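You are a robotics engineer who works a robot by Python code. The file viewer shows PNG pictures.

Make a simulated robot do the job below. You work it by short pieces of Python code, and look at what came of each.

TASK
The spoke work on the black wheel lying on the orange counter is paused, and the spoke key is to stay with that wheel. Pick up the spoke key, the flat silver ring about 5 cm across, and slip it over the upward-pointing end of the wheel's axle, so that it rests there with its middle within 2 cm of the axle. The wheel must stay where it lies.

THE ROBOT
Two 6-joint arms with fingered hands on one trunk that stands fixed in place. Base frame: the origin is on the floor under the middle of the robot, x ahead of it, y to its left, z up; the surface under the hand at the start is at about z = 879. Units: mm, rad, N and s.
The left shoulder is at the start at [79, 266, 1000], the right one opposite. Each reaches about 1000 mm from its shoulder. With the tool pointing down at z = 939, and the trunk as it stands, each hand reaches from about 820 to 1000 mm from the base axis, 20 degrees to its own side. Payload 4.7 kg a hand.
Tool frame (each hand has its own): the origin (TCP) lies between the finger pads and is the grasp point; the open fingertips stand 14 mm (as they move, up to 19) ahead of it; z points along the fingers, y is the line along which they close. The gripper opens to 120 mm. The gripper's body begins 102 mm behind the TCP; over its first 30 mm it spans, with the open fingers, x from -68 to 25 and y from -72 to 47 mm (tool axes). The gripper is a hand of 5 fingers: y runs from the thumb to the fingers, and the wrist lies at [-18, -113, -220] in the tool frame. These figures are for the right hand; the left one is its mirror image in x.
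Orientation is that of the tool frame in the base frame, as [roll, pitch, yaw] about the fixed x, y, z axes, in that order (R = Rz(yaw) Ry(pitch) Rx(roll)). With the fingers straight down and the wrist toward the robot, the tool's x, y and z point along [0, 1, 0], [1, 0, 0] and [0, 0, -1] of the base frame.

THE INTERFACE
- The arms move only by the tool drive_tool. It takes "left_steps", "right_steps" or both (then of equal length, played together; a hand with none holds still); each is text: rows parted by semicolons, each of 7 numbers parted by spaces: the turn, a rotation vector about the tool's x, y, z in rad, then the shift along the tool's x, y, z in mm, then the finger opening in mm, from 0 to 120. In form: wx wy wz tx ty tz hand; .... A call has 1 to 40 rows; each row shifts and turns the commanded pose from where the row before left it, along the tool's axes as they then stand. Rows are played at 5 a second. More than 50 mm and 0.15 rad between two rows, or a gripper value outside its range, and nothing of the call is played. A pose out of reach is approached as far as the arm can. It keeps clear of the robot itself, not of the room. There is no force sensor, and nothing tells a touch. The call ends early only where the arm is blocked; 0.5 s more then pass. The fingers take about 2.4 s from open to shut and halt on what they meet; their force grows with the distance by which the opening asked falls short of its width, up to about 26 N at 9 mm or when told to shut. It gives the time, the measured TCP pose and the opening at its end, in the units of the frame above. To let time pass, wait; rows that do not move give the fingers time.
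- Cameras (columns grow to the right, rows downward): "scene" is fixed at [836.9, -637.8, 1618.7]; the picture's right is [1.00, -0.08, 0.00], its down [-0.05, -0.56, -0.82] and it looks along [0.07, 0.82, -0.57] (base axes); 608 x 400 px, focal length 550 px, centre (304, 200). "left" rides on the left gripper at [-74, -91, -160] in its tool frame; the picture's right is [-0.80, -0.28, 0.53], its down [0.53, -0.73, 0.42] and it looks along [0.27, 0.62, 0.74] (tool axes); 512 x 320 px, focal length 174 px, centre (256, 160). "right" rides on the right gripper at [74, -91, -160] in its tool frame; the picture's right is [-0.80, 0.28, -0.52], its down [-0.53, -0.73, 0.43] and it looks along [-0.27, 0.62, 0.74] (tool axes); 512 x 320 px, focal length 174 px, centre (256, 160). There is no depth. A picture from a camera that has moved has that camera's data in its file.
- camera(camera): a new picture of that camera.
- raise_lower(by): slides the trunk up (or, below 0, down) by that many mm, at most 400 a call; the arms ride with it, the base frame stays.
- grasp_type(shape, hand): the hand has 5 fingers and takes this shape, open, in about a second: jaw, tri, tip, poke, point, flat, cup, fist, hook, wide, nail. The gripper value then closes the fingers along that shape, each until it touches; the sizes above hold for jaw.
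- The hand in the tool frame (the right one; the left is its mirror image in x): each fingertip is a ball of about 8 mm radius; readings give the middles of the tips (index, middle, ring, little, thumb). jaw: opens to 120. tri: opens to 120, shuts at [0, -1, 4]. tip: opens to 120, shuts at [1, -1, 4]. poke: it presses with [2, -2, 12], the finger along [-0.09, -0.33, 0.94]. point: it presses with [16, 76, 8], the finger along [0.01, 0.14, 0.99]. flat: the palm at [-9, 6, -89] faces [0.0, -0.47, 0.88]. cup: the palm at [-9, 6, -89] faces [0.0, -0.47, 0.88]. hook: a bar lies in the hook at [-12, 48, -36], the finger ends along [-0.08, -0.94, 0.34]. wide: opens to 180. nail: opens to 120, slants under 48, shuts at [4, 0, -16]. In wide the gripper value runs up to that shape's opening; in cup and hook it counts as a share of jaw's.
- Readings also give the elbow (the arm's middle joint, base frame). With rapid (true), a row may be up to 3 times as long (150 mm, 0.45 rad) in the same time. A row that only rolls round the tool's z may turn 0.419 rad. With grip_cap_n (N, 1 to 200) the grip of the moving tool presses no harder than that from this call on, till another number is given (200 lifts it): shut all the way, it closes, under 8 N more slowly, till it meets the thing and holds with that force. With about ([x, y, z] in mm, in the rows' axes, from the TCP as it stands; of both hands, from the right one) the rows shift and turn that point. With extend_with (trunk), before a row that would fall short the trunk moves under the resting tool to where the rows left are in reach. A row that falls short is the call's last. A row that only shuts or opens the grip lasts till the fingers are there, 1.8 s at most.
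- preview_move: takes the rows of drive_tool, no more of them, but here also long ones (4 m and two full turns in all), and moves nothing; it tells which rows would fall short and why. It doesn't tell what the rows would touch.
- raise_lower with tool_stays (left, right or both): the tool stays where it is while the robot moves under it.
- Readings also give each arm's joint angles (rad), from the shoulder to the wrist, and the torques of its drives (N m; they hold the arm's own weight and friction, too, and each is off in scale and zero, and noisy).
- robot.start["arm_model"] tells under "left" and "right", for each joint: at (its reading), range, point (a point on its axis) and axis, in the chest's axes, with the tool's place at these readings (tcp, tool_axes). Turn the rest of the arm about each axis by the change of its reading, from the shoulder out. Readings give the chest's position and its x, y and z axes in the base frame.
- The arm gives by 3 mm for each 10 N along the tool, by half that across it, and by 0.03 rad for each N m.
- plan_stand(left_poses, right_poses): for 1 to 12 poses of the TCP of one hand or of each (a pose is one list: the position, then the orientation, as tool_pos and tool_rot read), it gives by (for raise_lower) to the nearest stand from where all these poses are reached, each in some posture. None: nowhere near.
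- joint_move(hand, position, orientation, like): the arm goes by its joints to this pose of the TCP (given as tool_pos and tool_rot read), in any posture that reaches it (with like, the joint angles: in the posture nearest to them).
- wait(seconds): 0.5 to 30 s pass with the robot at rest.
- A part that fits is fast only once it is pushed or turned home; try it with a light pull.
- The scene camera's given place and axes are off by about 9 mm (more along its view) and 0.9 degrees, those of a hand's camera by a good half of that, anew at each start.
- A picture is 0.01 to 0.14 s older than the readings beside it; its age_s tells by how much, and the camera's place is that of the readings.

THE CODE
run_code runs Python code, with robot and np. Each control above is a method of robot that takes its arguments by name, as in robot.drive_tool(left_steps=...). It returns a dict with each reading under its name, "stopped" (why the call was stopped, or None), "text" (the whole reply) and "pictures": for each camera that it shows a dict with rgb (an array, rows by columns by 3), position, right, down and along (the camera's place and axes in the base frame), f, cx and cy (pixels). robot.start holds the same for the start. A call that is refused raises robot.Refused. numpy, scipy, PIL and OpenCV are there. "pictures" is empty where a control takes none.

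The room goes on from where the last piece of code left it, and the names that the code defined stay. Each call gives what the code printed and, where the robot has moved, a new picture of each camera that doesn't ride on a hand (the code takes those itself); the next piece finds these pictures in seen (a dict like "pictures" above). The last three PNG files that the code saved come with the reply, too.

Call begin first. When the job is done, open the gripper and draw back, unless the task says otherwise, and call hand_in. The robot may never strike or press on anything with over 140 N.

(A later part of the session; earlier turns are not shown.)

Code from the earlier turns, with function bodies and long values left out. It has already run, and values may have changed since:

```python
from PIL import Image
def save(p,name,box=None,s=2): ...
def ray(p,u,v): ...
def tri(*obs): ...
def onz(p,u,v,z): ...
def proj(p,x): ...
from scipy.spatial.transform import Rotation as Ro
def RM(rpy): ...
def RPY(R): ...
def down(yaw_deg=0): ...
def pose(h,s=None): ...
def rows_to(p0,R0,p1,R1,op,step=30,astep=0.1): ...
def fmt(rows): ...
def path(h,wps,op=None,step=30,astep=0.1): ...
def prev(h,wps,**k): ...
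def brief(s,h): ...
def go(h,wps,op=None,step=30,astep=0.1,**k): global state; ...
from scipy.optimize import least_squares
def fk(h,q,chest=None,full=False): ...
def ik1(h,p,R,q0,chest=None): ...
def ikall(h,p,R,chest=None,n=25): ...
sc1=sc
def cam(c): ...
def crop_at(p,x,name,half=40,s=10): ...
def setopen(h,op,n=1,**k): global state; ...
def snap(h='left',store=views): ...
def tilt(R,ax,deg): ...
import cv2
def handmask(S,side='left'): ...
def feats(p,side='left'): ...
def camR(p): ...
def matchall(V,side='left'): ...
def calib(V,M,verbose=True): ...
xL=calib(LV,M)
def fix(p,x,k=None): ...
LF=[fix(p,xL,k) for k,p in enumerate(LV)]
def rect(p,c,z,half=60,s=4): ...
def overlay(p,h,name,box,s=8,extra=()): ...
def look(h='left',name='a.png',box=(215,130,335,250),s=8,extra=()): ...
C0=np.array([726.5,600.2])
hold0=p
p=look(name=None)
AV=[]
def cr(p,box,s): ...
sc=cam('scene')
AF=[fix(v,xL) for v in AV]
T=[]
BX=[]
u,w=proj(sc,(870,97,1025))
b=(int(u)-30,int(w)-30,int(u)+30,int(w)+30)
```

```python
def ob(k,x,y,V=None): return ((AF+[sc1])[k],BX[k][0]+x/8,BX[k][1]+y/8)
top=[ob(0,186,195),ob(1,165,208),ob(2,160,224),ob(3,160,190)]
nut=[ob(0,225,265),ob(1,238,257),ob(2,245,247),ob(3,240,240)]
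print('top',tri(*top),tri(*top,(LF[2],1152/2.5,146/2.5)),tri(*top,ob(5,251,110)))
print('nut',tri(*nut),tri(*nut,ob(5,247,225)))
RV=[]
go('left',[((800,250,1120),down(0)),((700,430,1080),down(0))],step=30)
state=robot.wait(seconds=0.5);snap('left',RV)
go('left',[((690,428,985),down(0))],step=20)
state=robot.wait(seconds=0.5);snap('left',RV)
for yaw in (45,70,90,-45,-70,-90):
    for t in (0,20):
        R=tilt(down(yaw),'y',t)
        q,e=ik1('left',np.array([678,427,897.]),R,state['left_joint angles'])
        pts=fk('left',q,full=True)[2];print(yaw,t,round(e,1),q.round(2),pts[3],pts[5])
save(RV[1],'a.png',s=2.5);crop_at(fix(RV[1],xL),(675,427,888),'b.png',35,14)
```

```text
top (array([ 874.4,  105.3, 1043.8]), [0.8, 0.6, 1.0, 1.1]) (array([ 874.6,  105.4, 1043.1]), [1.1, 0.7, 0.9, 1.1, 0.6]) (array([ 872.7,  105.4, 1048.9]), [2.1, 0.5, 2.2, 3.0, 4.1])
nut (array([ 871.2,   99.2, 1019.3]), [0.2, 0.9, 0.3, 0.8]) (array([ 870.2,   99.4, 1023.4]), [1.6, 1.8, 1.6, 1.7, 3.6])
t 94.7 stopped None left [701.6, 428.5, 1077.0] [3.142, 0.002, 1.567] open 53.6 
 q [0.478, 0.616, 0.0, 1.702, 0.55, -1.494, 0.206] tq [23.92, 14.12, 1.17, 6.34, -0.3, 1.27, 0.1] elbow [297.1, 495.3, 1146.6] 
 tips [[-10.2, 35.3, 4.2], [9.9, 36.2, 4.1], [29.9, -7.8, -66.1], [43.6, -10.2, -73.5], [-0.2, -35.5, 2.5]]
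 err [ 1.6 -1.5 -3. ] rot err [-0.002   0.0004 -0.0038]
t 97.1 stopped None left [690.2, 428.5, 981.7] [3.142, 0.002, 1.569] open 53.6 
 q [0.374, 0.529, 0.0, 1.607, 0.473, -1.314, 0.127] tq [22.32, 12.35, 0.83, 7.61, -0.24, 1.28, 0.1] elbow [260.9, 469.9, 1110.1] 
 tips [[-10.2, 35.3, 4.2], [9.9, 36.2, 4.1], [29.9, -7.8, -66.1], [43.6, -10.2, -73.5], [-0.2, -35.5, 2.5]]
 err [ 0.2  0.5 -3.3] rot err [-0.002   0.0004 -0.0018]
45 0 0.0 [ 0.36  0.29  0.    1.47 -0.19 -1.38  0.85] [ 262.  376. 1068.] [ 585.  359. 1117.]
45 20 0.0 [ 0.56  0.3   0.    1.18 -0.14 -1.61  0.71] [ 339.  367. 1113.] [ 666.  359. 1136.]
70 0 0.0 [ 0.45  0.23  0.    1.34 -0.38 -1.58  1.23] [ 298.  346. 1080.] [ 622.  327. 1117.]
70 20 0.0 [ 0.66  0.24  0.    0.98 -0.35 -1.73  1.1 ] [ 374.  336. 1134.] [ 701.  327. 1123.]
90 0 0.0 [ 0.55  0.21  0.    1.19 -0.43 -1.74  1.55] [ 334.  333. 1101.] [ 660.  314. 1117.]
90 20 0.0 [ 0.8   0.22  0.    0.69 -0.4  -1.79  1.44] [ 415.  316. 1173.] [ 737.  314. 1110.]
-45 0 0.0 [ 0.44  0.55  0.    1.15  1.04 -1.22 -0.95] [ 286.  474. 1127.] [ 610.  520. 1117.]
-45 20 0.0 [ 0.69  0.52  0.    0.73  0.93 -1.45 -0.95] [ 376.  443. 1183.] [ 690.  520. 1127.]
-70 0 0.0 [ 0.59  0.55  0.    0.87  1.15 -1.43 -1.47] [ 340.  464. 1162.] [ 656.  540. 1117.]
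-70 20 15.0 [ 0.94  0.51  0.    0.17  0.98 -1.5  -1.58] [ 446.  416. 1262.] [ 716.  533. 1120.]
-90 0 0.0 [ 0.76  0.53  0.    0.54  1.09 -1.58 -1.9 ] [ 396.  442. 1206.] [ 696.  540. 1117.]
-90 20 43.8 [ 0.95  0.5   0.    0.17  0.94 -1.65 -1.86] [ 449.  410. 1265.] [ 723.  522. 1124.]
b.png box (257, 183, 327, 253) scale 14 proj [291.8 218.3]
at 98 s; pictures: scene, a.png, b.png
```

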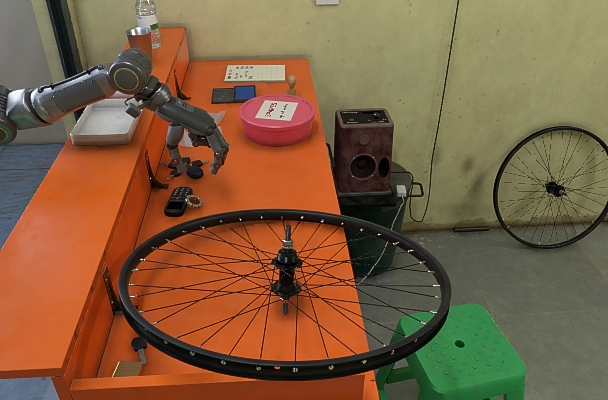

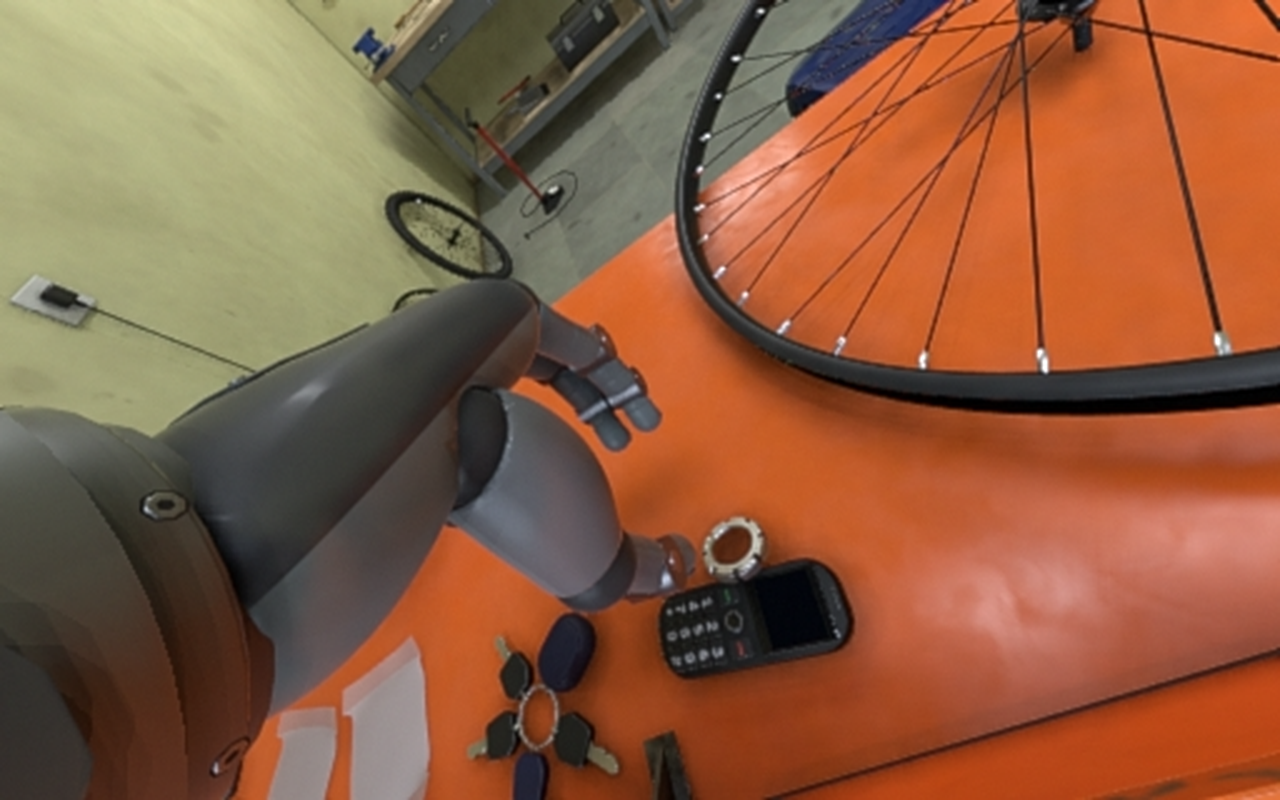

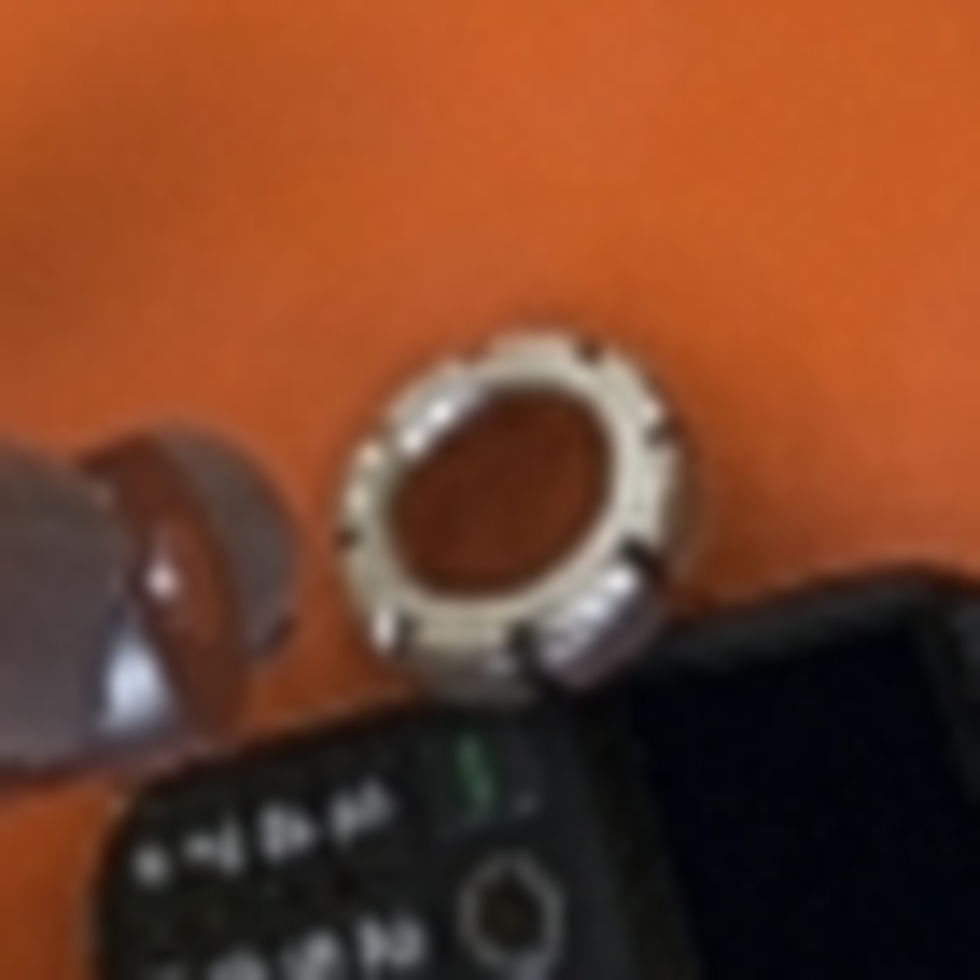

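```python
print(state['chest position'],state['trunk travel left (down, up)'])
for w in [((685,428,990),down(45)),((685,428,990),down(85)),((715,428,985),tilt(down(85),'y',20))]:
    go('left',[w],step=20,astep=0.08);state=robot.wait(seconds=0.5);snap('left',RV)
RF=[fix(v,xL) for v in RV]
T=[];RB=[]
for v in RF+[sc]:
    u,w=proj(v,(675,427,888));b=(int(u)-24,int(w)-24,int(u)+24,int(w)+24);RB.append(b);T.append(cr(v,b,10))
print(RB)
Image.fromarray(np.vstack([np.hstack(T[:3]),np.hstack(T[3:])])).save('a.png')
save(RV[-1],'b.png',s=2.5)
```

```text
[5.9, 2.4, 1438.7] [-915.0, 25.0]
t 100.2 stopped None left [685.1, 427.2, 988.7] [-3.14, -0.004, 2.358] open 53.6 
 q [0.431, 0.346, 0.0, 1.646, -0.129, -1.628, 0.81] tq [22.94, 9.18, 0.91, 7.39, -0.97, 0.94, 0.07] elbow [289.1, 395.7, 1090.7] 
 tips [[-10.2, 35.3, 4.2], [9.9, 36.2, 4.1], [29.9, -7.8, -66.1], [43.6, -10.2, -73.5], [-0.2, -35.5, 2.5]]
 err [ 0.1 -0.8 -1.3] rot err [0.0017 0.004  0.0018]
t 103.1 stopped None left [685.5, 427.6, 988.5] [-3.141, -0.004, 3.058] open 53.6 
 q [0.579, 0.258, 0.0, 1.419, -0.405, -1.923, 1.36] tq [26.29, 8.3, 1.24, 6.9, -1.22, 0.25, 0.08] elbow [342.9, 348.6, 1111.9] 
 tips [[-10.2, 35.3, 4.2], [9.9, 36.2, 4.1], [29.9, -7.8, -66.1], [43.6, -10.2, -73.5], [-0.2, -35.5, 2.5]]
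 err [ 0.5 -0.4 -1.5] rot err [-0.0002  0.004   0.0037]
t 105.3 stopped None left [714.3, 427.8, 983.7] [-3.109, -0.35, 3.05] open 53.6 
 q [0.862, 0.265, 0.0, 0.829, -0.393, -1.918, 1.271] tq [31.35, 9.33, 1.0, 7.2, -1.41, -0.17, 0.13] elbow [431.9, 325.5, 1200.9] 
 tips [[-10.2, 35.3, 4.2], [9.9, 36.2, 4.1], [29.9, -7.8, -66.1], [43.6, -10.2, -73.5], [-0.2, -35.5, 2.5]]
 err [-0.7 -0.2 -1.3] rot err [-0.0006  0.0024  0.0015]
[(288, 207, 336, 255), (267, 194, 315, 242), (262, 191, 310, 239), (259, 189, 307, 237), (262, 188, 310, 236), (171, 179, 219, 227)]
at 106 s; pictures: scene, a.png, b.png
```

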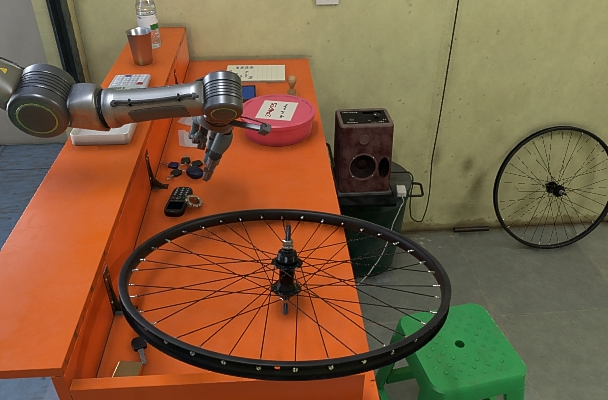

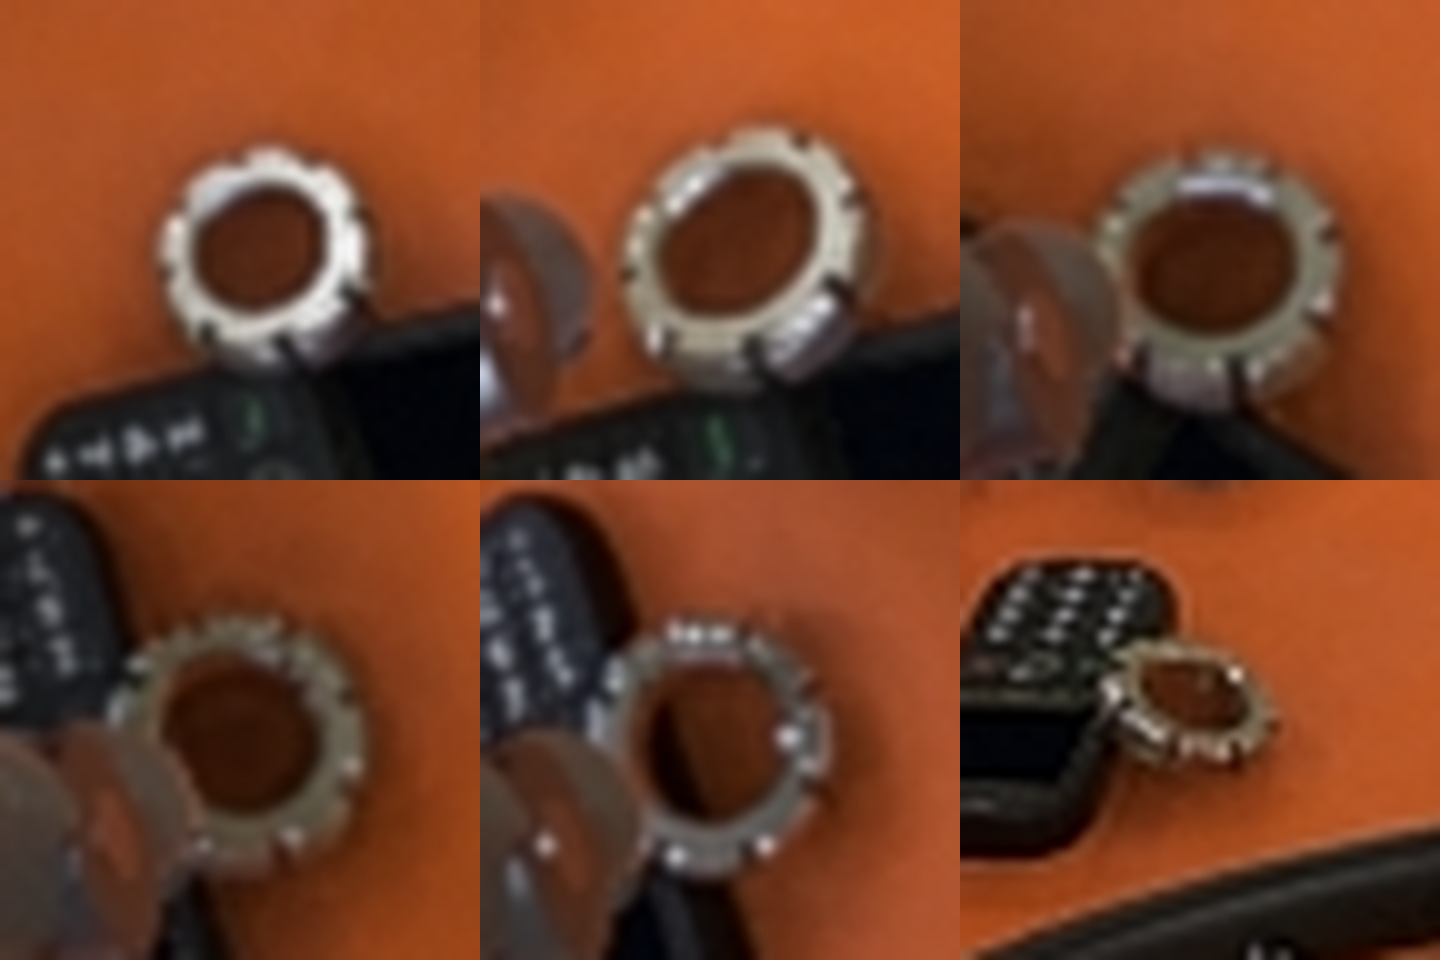

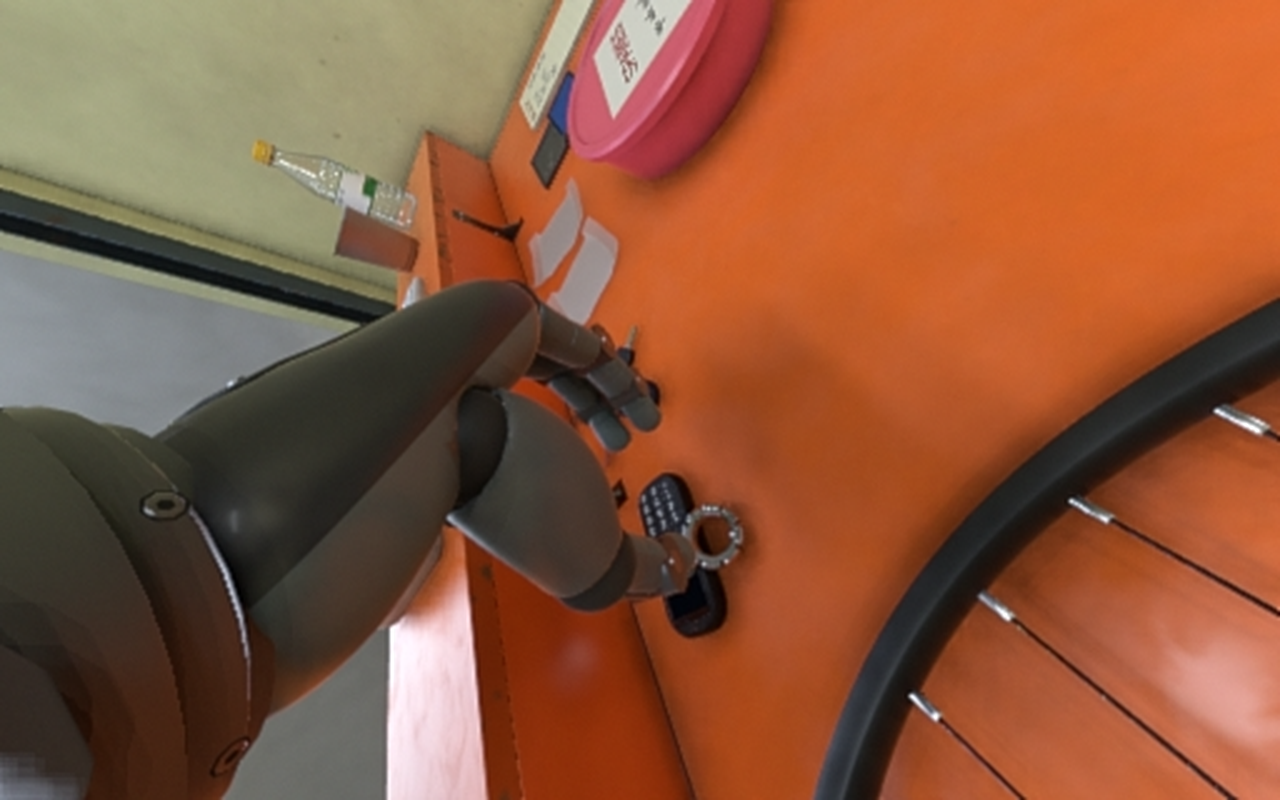

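```python
S={0:[(302,157),(353,212),(352,297),(283,348),(210,335),(168,270),(243,160)],
   1:[(322,142),(370,200),(355,285),(275,352),(188,342),(150,275),(245,148)],
   2:[(365,233),(353,320),(277,368),(185,358),(312,168)],
   3:[(345,215),(288,368)],4:[(325,210),(330,300)]}
def ringpts(x,r,dz=0,n=8,ph=None):
    R=Ro.from_rotvec([x[3],x[4],0]).as_matrix();a=(x[5] if ph is None else ph)+np.arange(n)*2*np.pi/n
    return x[:3]+np.c_[r*np.cos(a),r*np.sin(a),np.full(n,dz)]@R.T
def projn(p,X):
    d=X-p['position'];a=d@p['along'];return np.c_[p['cx']+p['f']*(d@p['right'])/a,p['cy']+p['f']*(d@p['down'])/a]
def rs(x):
    out=[]
    for k,L in S.items():
        uv=projn(RF[k],ringpts(x,x[6]))
        for (a,b) in L:
            d=uv-[RB[k][0]+a/10,RB[k][1]+b/10];out+=list(d[np.argmin((d**2).sum(1))])
    return np.array(out)
best=min((least_squares(rs,[675,427,893,0,0.35,ph,19],loss='soft_l1',f_scale=0.5) for ph in np.arange(0,0.8,0.15)),key=lambda s:s.cost)
xr=best.x;print(xr.round(3),np.std(rs(xr)));nrm=Ro.from_rotvec([xr[3],xr[4],0]).apply([0,0,1]);print('normal',nrm,np.degrees(np.arccos(nrm[2])))
T=[]
for k,v in enumerate(RF):
    im=cr(v,RB[k],10)
    for r_,dz,col in ((20,0,(0,255,0)),(13,0,(0,255,0)),(20,-8,(0,255,255))):
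        uv=(projn(v,ringpts(xr,r_,dz,48))-RB[k][:2])*10;cv2.polylines(im,[uv.astype(np.int32)],True,col,1)
    T.append(im)
T.append(cv2.resize(rect(RF[1],(665,440),892,80,3),(480,480)))
Image.fromarray(np.vstack([np.hstack(T[:3]),np.hstack(T[3:])])).save('a.png')
Image.fromarray(np.hstack([rect(RF[0],(665,440),892,80,4),rect(RF[3],(665,440),892,80,4)])).save('b.png')
```

```text
[6.73099e+02 4.24235e+02 8.92502e+02 7.80000e-02 3.78000e-01 6.78000e-01
 1.82640e+01] 0.5067493124750481
normal [ 0.36861001 -0.07566229  0.9264998 ] 22.10439014645091
at 106 s; pictures: a.png, b.png
```

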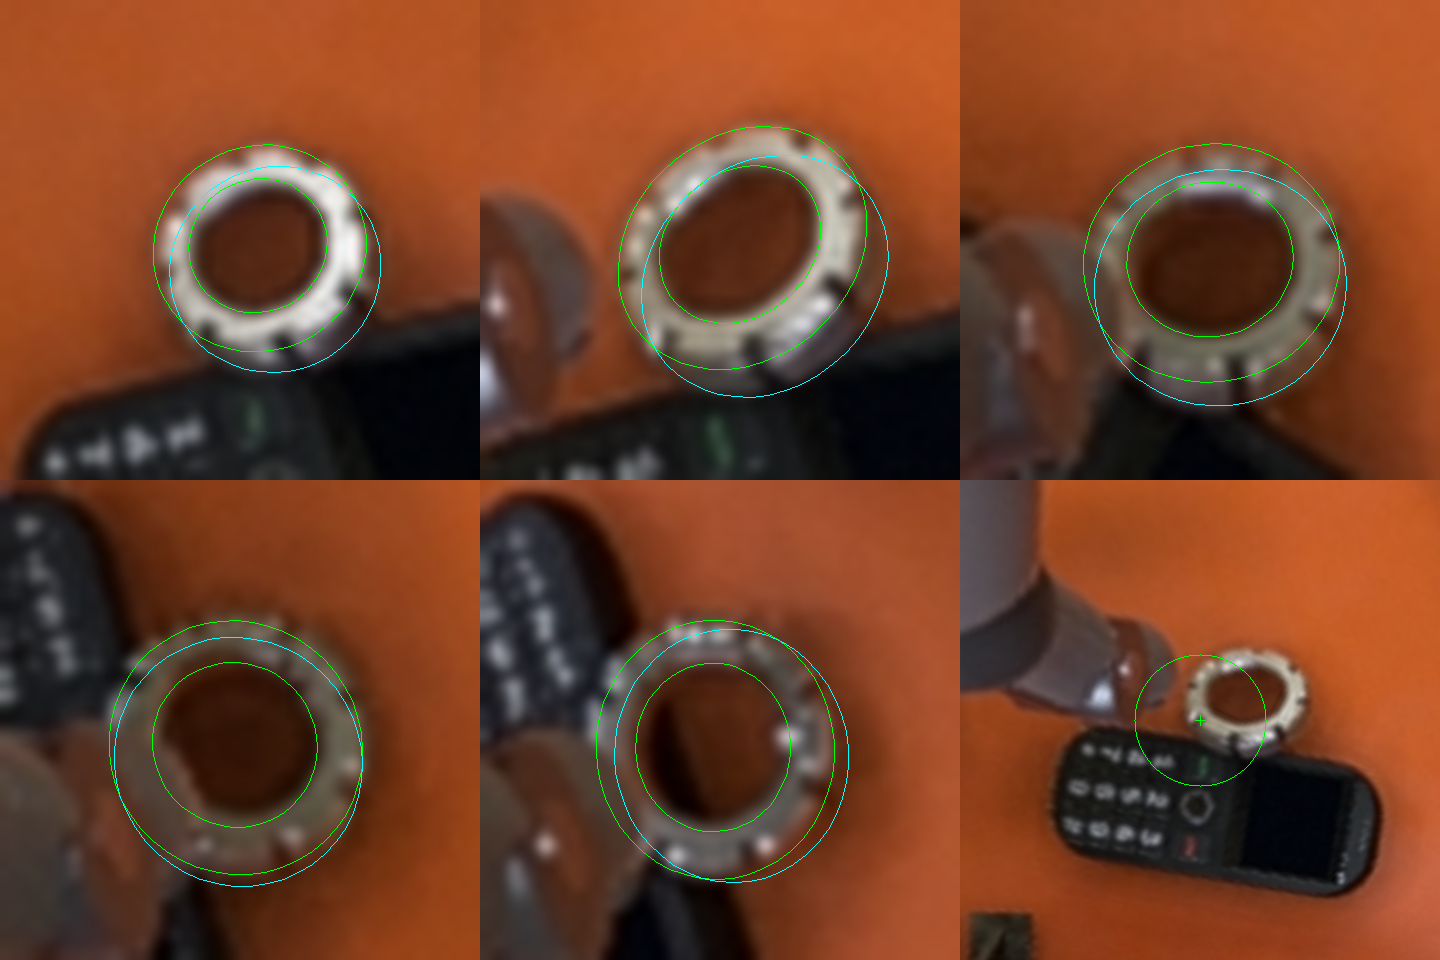

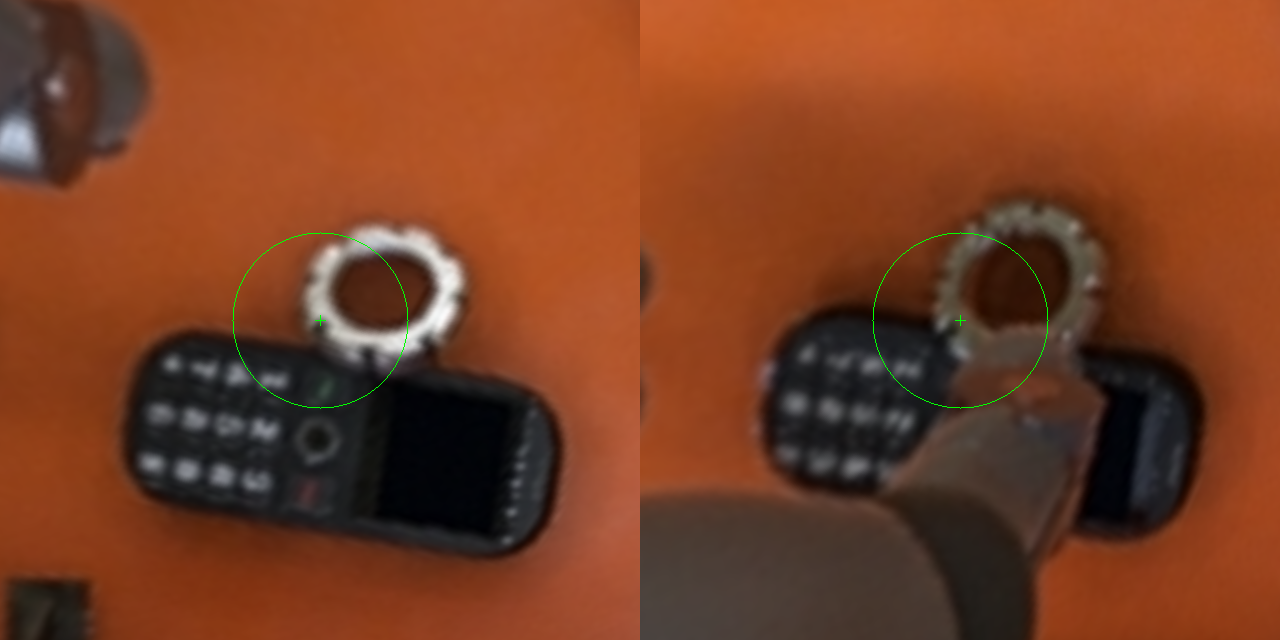

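```python
nrm=nrm/np.linalg.norm(nrm);e=np.cross([0,0,1],nrm);e/=np.linalg.norm(e)
RG=np.c_[np.cross(e,-nrm),e,-nrm];CM=xr[:3]-3.5*nrm
G=CM+4*nrm;print(G,RPY(RG))
def drawring(im,p,box,s,c,R,th=7):
    a=np.linspace(0,2*np.pi,48)
    for r_,dz,col in ((20,-th/2,(0,255,0)),(13,-th/2,(0,255,0)),(20,th/2,(0,255,255))):
        X=c+np.c_[r_*np.cos(a),r_*np.sin(a),np.full(48,dz)]@R.T
        cv2.polylines(im,[((projn(p,X)-box[:2])*s).astype(np.int32)],True,col,1)
    return im
B=(230,155,310,235)
im0=drawring(cr(hold0,B,8),hold0,B,8,hold0['tp']+hold0['tR']@[-0.2,-0.9,10.5],hold0['tR'])
state=robot.grasp_type(shape='tip',hand='left');setopen('left',54,2)
prev('left',[(G+60*nrm,RG),(G,RG),(G+[0,0,30],RG)],step=20)
go('left',[(G+30*nrm,RG)],step=10,astep=0.05);state=robot.wait(seconds=0.5)
p=fix(snap('left',[]),xL)
im1=drawring(overlay(p,'left',None,B,8),p,B,8,CM,RG)
Image.fromarray(np.hstack([im0,im1])).save('a.png')
sc=cam('scene');save(sc,'s.png',(140,110,300,250),7)
```

```text
[673.2830147  424.19729537 892.96499688] [-3.1416, -0.3858, 2.9391]
54 -> 54.9 [[0.5, 36.1, 5.0], [10.4, -5.0, -55.7], [29.9, -7.8, -66.1], [43.6, -10.2, -73.5], [0.5, -37.3, 3.3]] None
9 every row is in reach
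left fingertips at the last pose, as now bent (base frame): [[680.0, 459.0, 918.0], [684.0, 417.0, 978.0], [670.0, 416.0, 994.0], [660.0, 416.0, 1007.0], [665.0, 388.0, 918.0]]
t 111.6 stopped None left [685.1, 421.6, 919.8] [3.139, -0.389, 2.944] open 54.9 
 q [0.74, 0.206, 0.0, 0.888, -0.489, -1.826, 1.208] tq [28.79, 7.42, 1.02, 6.99, -1.51, -0.15, 0.19] elbow [395.6, 312.8, 1153.3] 
 tips [[0.5, 36.1, 5.0], [10.4, -5.0, -55.7], [29.9, -7.8, -66.1], [43.6, -10.2, -73.5], [0.5, -37.3, 3.3]]
 err [ 0.8 -0.3 -1. ] rot err [0.003  0.0027 0.0039]
at 112 s; pictures: scene, a.png, s.png
```

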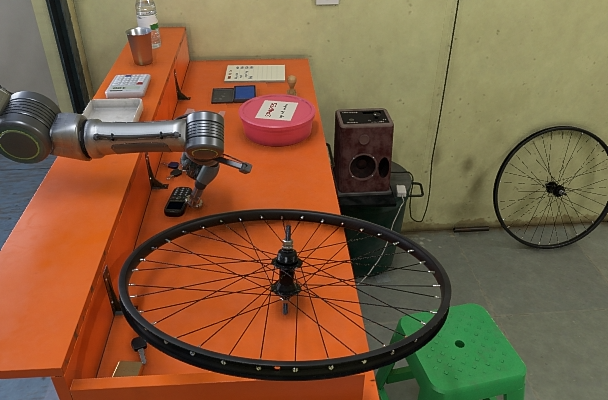

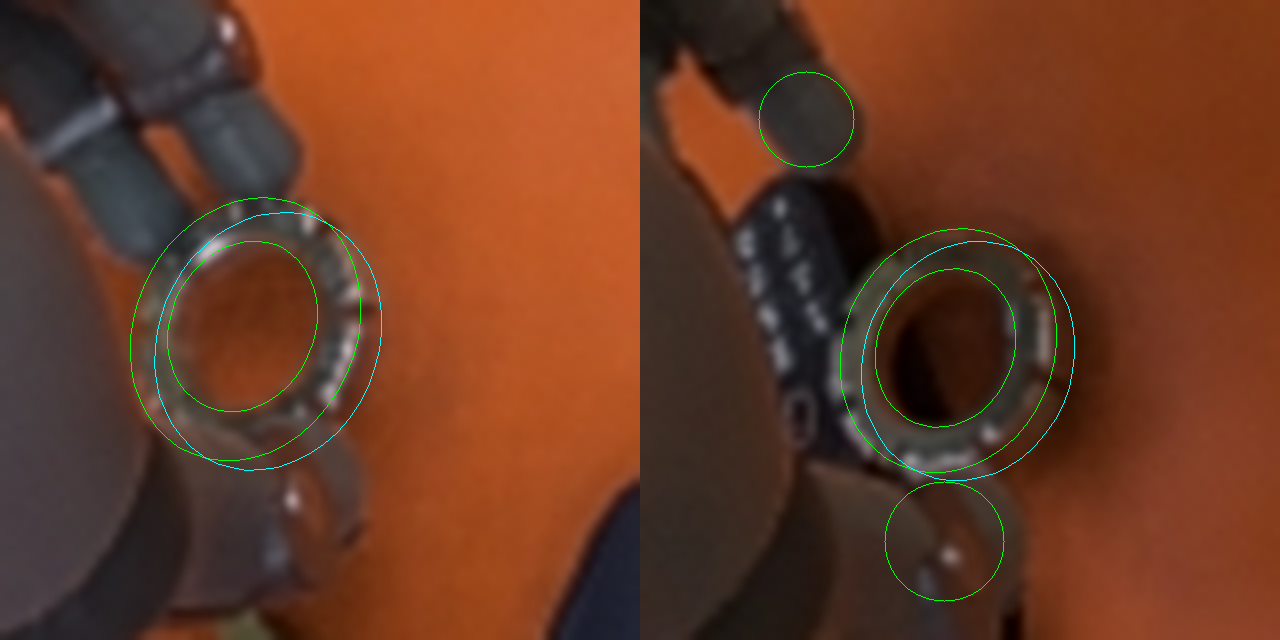

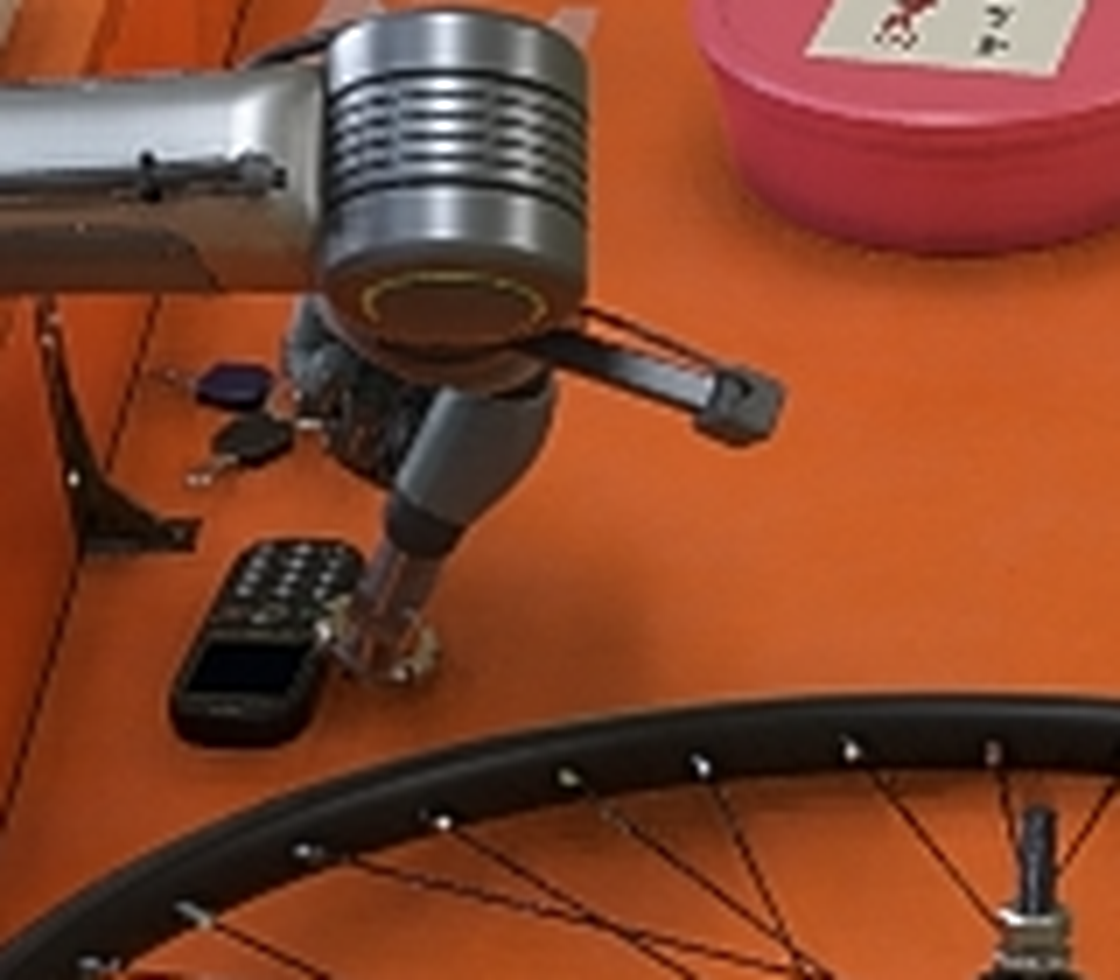

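```python
G1=G+RG@[1.0,0,0]
for d in (14,6,3,1.5):
    go('left',[(G1+d*nrm,RG)],step=4)
state=robot.wait(seconds=0.5);brief(state,'left')
p=fix(snap('left',[]),xL)
im1=drawring(overlay(p,'left',None,B,8),p,B,8,p['tp']+p['tR']@[0.3,-0.5,5],p['tR'])
Image.fromarray(np.hstack([im0,im1])).save('a.png')
sc=cam('scene');save(sc,'s.png',(160,165,230,230),14)
```

```text
t 113.6 stopped None left [678.5, 423.5, 906.2] [3.141, -0.388, 2.946] open 54.9 
 q [0.721, 0.201, 0.0, 0.881, -0.49, -1.803, 1.222] tq [28.52, 7.13, 1.08, 7.38, -1.5, -0.35, 0.13] elbow [386.2, 311.7, 1148.6] 
 tips [[0.5, 36.1, 5.0], [10.4, -5.0, -55.7], [29.9, -7.8, -66.1], [43.6, -10.2, -73.5], [0.5, -37.3, 3.3]]
 err [ 1.   0.2 -0.1] rot err [0.001  0.0021 0.0066]
t 114.5 stopped None left [675.7, 422.7, 898.0] [3.141, -0.388, 2.946] open 54.9 
 q [0.712, 0.197, 0.0, 0.878, -0.492, -1.792, 1.23] tq [28.31, 7.23, 1.22, 6.72, -1.45, -0.18, 0.15] elbow [387.4, 310.3, 1145.6] 
 tips [[0.5, 36.1, 5.0], [10.4, -5.0, -55.7], [29.9, -7.8, -66.1], [43.6, -10.2, -73.5], [0.5, -37.3, 3.3]]
 err [ 1.1 -1.2 -0.9] rot err [0.001  0.0021 0.0066]
t 115.0 stopped None left [674.2, 422.8, 895.8] [3.141, -0.388, 2.946] open 54.9 
 q [0.712, 0.195, 0.0, 0.871, -0.49, -1.785, 1.234] tq [28.56, 7.03, 1.12, 7.15, -1.4, -0.16, 0.18] elbow [385.7, 309.7, 1142.6] 
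 tips [[0.5, 36.1, 5.0], [10.4, -5.0, -55.7], [29.9, -7.8, -66.1], [43.6, -10.2, -73.5], [0.5, -37.3, 3.3]]
 err [ 0.7 -1.4 -0.3] rot err [0.001  0.0021 0.0066]
t 115.6 stopped None left [673.1, 423.4, 894.3] [3.141, -0.388, 2.946] open 54.9 
 q [0.709, 0.195, 0.0, 0.873, -0.492, -1.784, 1.234] tq [28.83, 7.16, 0.93, 6.96, -1.32, -0.15, 0.19] elbow [384.8, 310.1, 1144.9] 
 tips [[0.5, 36.1, 5.0], [10.4, -5.0, -55.7], [29.9, -7.8, -66.1], [43.6, -10.2, -73.5], [0.5, -37.3, 3.3]]
 err [ 0.2 -0.9 -0.4] rot err [0.001  0.0021 0.0066]
t 116.1 stopped None left [673.3, 423.2, 894.2] [3.141, -0.387, 2.943] open 54.9 
 q [0.709, 0.195, 0.0, 0.873, -0.49, -1.784, 1.234] tq [28.88, 7.8, 0.83, 7.31, -1.4, -0.2, 0.12] elbow [384.8, 310.1, 1144.9] 
 tips [[0.5, 36.1, 5.0], [10.4, -5.0, -55.7], [29.9, -7.8, -66.1], [43.6, -10.2, -73.5], [0.5, -37.3, 3.3]]
at 116 s; pictures: scene, a.png, s.png
```

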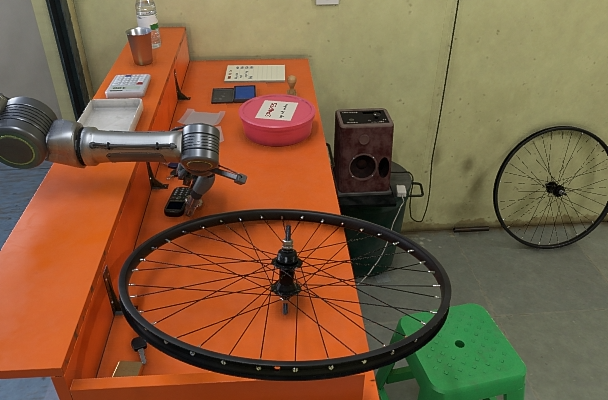

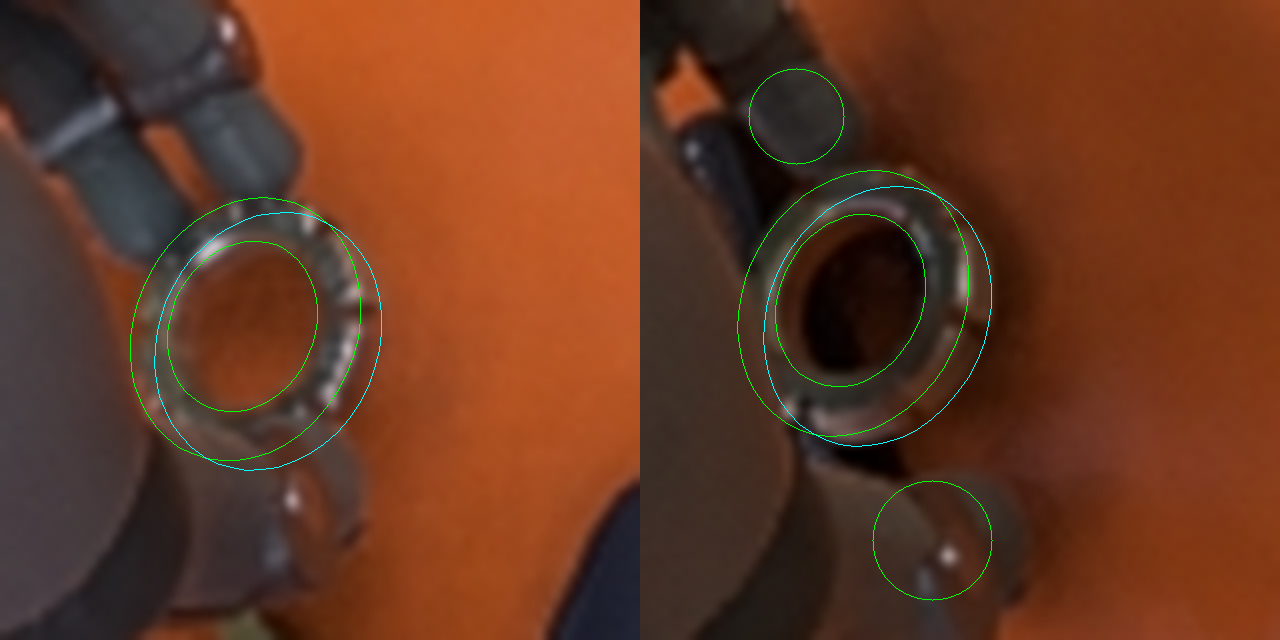

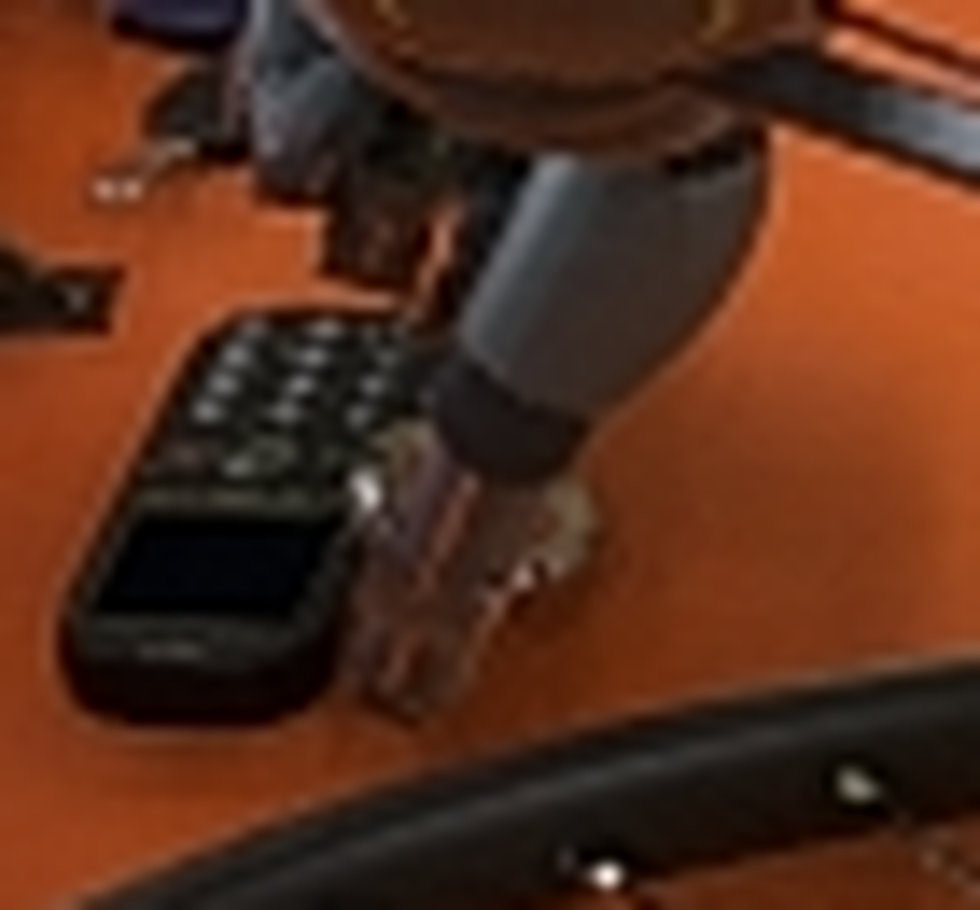

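```python
go('left',[(G1+0.2*nrm,RG)],step=4)
setopen('left',46,2,grip_cap_n=6)
setopen('left',25,5,grip_cap_n=6);brief(state,'left')
H=[fix(snap('left',[]),xL)]
go('left',[(G1+[1,0,6],RG),(G1+[6,0,18],RG)],step=3)
H.append(fix(snap('left',[]),xL))
Image.fromarray(np.hstack([drawring(cr(p,B,8),p,B,8,p['tp']+p['tR']@[0.3,-0.5,4],p['tR']) for p in H])).save('a.png')
sc=cam('scene');save(sc,'s.png',(160,165,230,230),14)
```

```text
t 116.6 stopped None left [673.5, 423.7, 893.9] [-3.14, -0.385, 2.942] open 54.9 
 q [0.709, 0.197, 0.0, 0.869, -0.489, -1.782, 1.236] tq [26.75, 7.74, 1.11, 6.11, -1.17, -0.23, 0.14] elbow [386.3, 311.9, 1144.7] 
 tips [[0.5, 36.1, 5.0], [10.4, -5.0, -55.7], [29.9, -7.8, -66.1], [43.6, -10.2, -73.5], [0.3, -36.9, 2.6]]
 err [ 1.1 -0.7  0.4] rot err [-0.0016 -0.0005  0.0035]
46 -> 42.5 [[-0.6, 28.4, 4.3], [9.8, -5.1, -64.7], [30.5, -8.1, -72.2], [42.7, -9.2, -79.2], [0.9, -28.8, 2.3]] None
25 -> 36.5 [[0.7, 26.4, 4.7], [9.6, -3.1, -69.1], [30.3, -6.2, -76.8], [42.7, -7.2, -82.8], [0.7, -28.8, 4.4]] None
t 119.0 stopped None left [674.1, 424.5, 894.0] [3.139, -0.387, 2.946] open 36.5 
 q [0.71, 0.197, 0.0, 0.867, -0.49, -1.78, 1.236] tq [26.26, 7.17, 1.13, 6.16, -1.04, -0.2, 0.14] elbow [384.3, 311.7, 1144.7] 
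 tips [[0.7, 26.4, 4.7], [9.6, -3.1, -69.1], [30.3, -6.2, -76.8], [42.7, -7.2, -82.8], [0.7, -28.8, 4.4]]
t 120.8 stopped None left [677.2, 423.8, 910.7] [3.139, -0.389, 2.946] open 39.1 
 q [0.719, 0.204, 0.0, 0.897, -0.489, -1.813, 1.213] tq [29.62, 8.31, 1.03, 7.54, -1.38, -0.36, 0.07] elbow [387.6, 311.3, 1146.4] 
 tips [[-0.1, 27.6, 3.9], [9.9, -4.1, -64.3], [29.1, -7.5, -73.3], [43.1, -9.1, -80.0], [0.2, -28.0, 2.0]]
 err [-1.2 -0.6 -0.6] rot err [0.003  0.0027 0.0059]
at 121 s; pictures: scene, a.png, s.png
```

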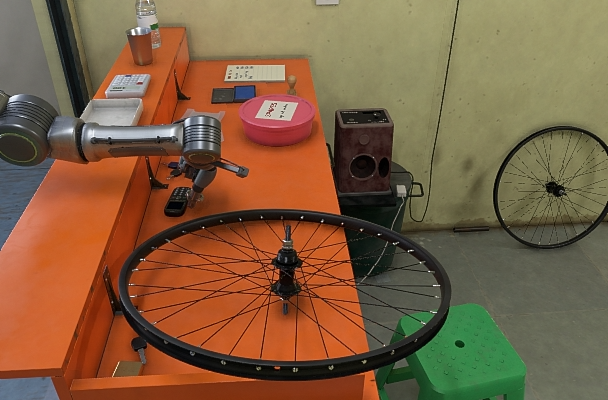

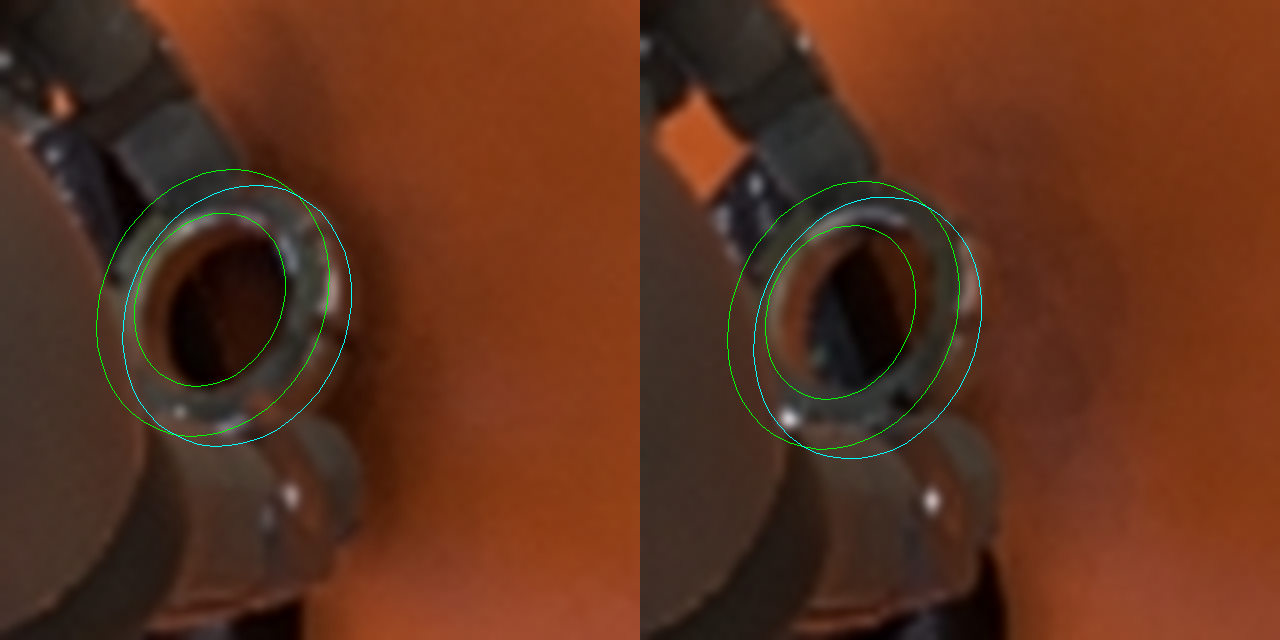

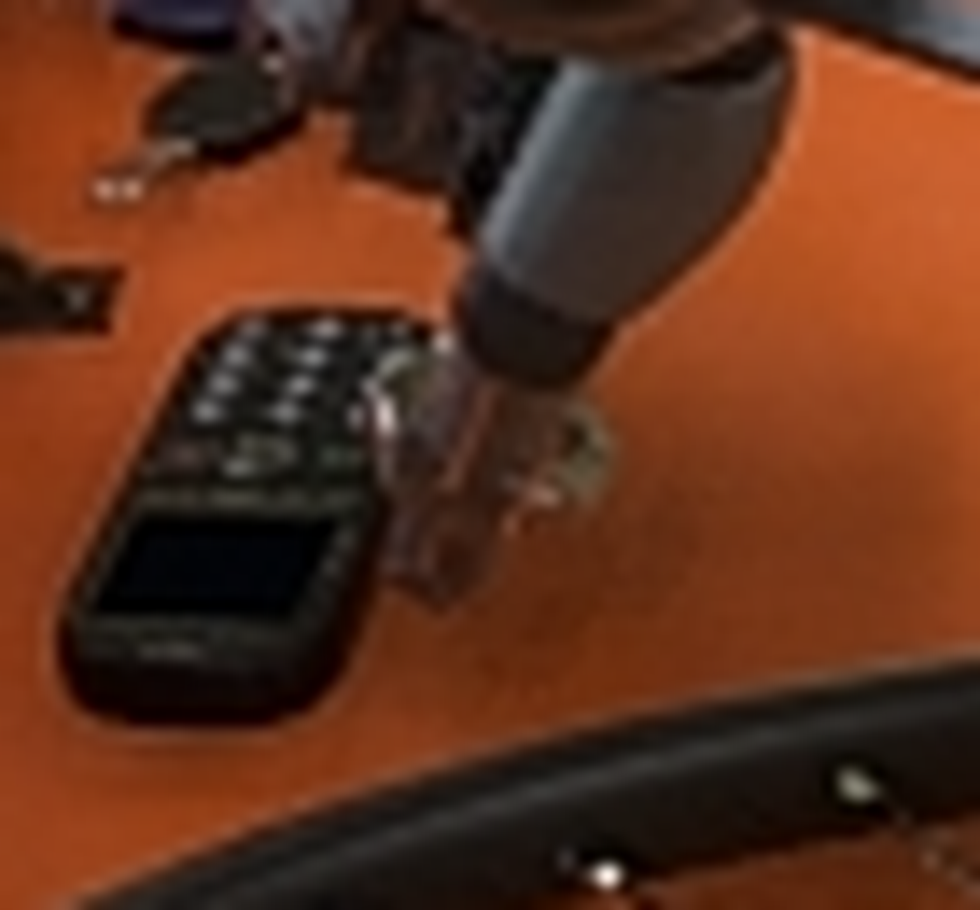

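```python
TT=[120.8]
def hs():
    H.append(fix(snap('left',[]),xL));TT.append(state['clock'])
go('left',[((715,470,912),tilt(down(70),'y',8))],step=8,astep=0.04);hs()
go('left',[((755,500,910),down(20))],step=8,astep=0.06);hs()
for i in range(3):
    state=robot.wait(seconds=6);print(state['clock'],state['left_opening'],state['left_fingertips']);hs()
B2=(235,160,295,220)
def grid(im,step=60):
    im=im.copy();im[::step,:,:]=(0,255,0);im[:,::step,:]=(0,255,0);return im
T=[grid(cr(p,B2,8),80) for p in H[1:]]
print(TT)
Image.fromarray(np.vstack([np.hstack(T[:3]),np.hstack(T[3:])])).save('a.png')
sc=cam('scene');save(sc,'s.png',(195,140,275,210),12)
```

```text
t 123.7 stopped None left [715.4, 469.8, 909.4] [-3.096, -0.133, 2.788] open 36.9 
 q [0.621, 0.312, 0.0, 1.077, -0.295, -1.593, 1.164] tq [28.09, 10.36, 0.77, 7.44, -1.24, 0.38, 0.09] elbow [358.6, 367.6, 1131.0] 
 tips [[-0.1, 27.6, 3.9], [9.7, -5.8, -64.3], [29.1, -7.5, -73.3], [42.7, -8.9, -78.9], [1.9, -28.4, 3.4]]
 err [ 0.4 -0.2 -2.6] rot err [ 0.0029  0.0009 -0.0017]
t 128.0 stopped None left [756.6, 499.2, 909.6] [-3.139, -0.001, 1.924] open 39.0 
 q [0.504, 0.485, 0.0, 1.147, 0.255, -1.059, 0.349] tq [25.91, 13.19, 1.36, 8.38, -0.43, 1.18, 0.12] elbow [312.5, 446.6, 1129.5] 
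 tips [[0.3, 28.4, 4.8], [9.7, -5.8, -64.3], [29.1, -7.5, -73.3], [42.7, -8.9, -78.9], [0.9, -28.7, 3.0]]
 err [ 1.6 -0.8 -0.4] rot err [0.     0.0028 0.0041]
134.0 39.0 [[0.3, 28.4, 4.8], [9.7, -5.8, -64.3], [29.1, -7.5, -73.3], [42.7, -8.9, -78.9], [0.9, -28.7, 3.0]]
140.0 39.0 [[0.3, 28.4, 4.8], [9.7, -5.8, -64.3], [29.1, -7.5, -73.3], [42.7, -8.9, -78.9], [0.9, -28.7, 3.0]]
146.0 39.0 [[0.3, 28.4, 4.8], [9.7, -5.8, -64.3], [29.1, -7.5, -73.3], [42.7, -8.9, -78.9], [0.9, -28.7, 3.0]]
[120.8, 123.7, 128.0, 134.0, 140.0, 146.0]
at 146 s; pictures: scene, a.png, s.png
```

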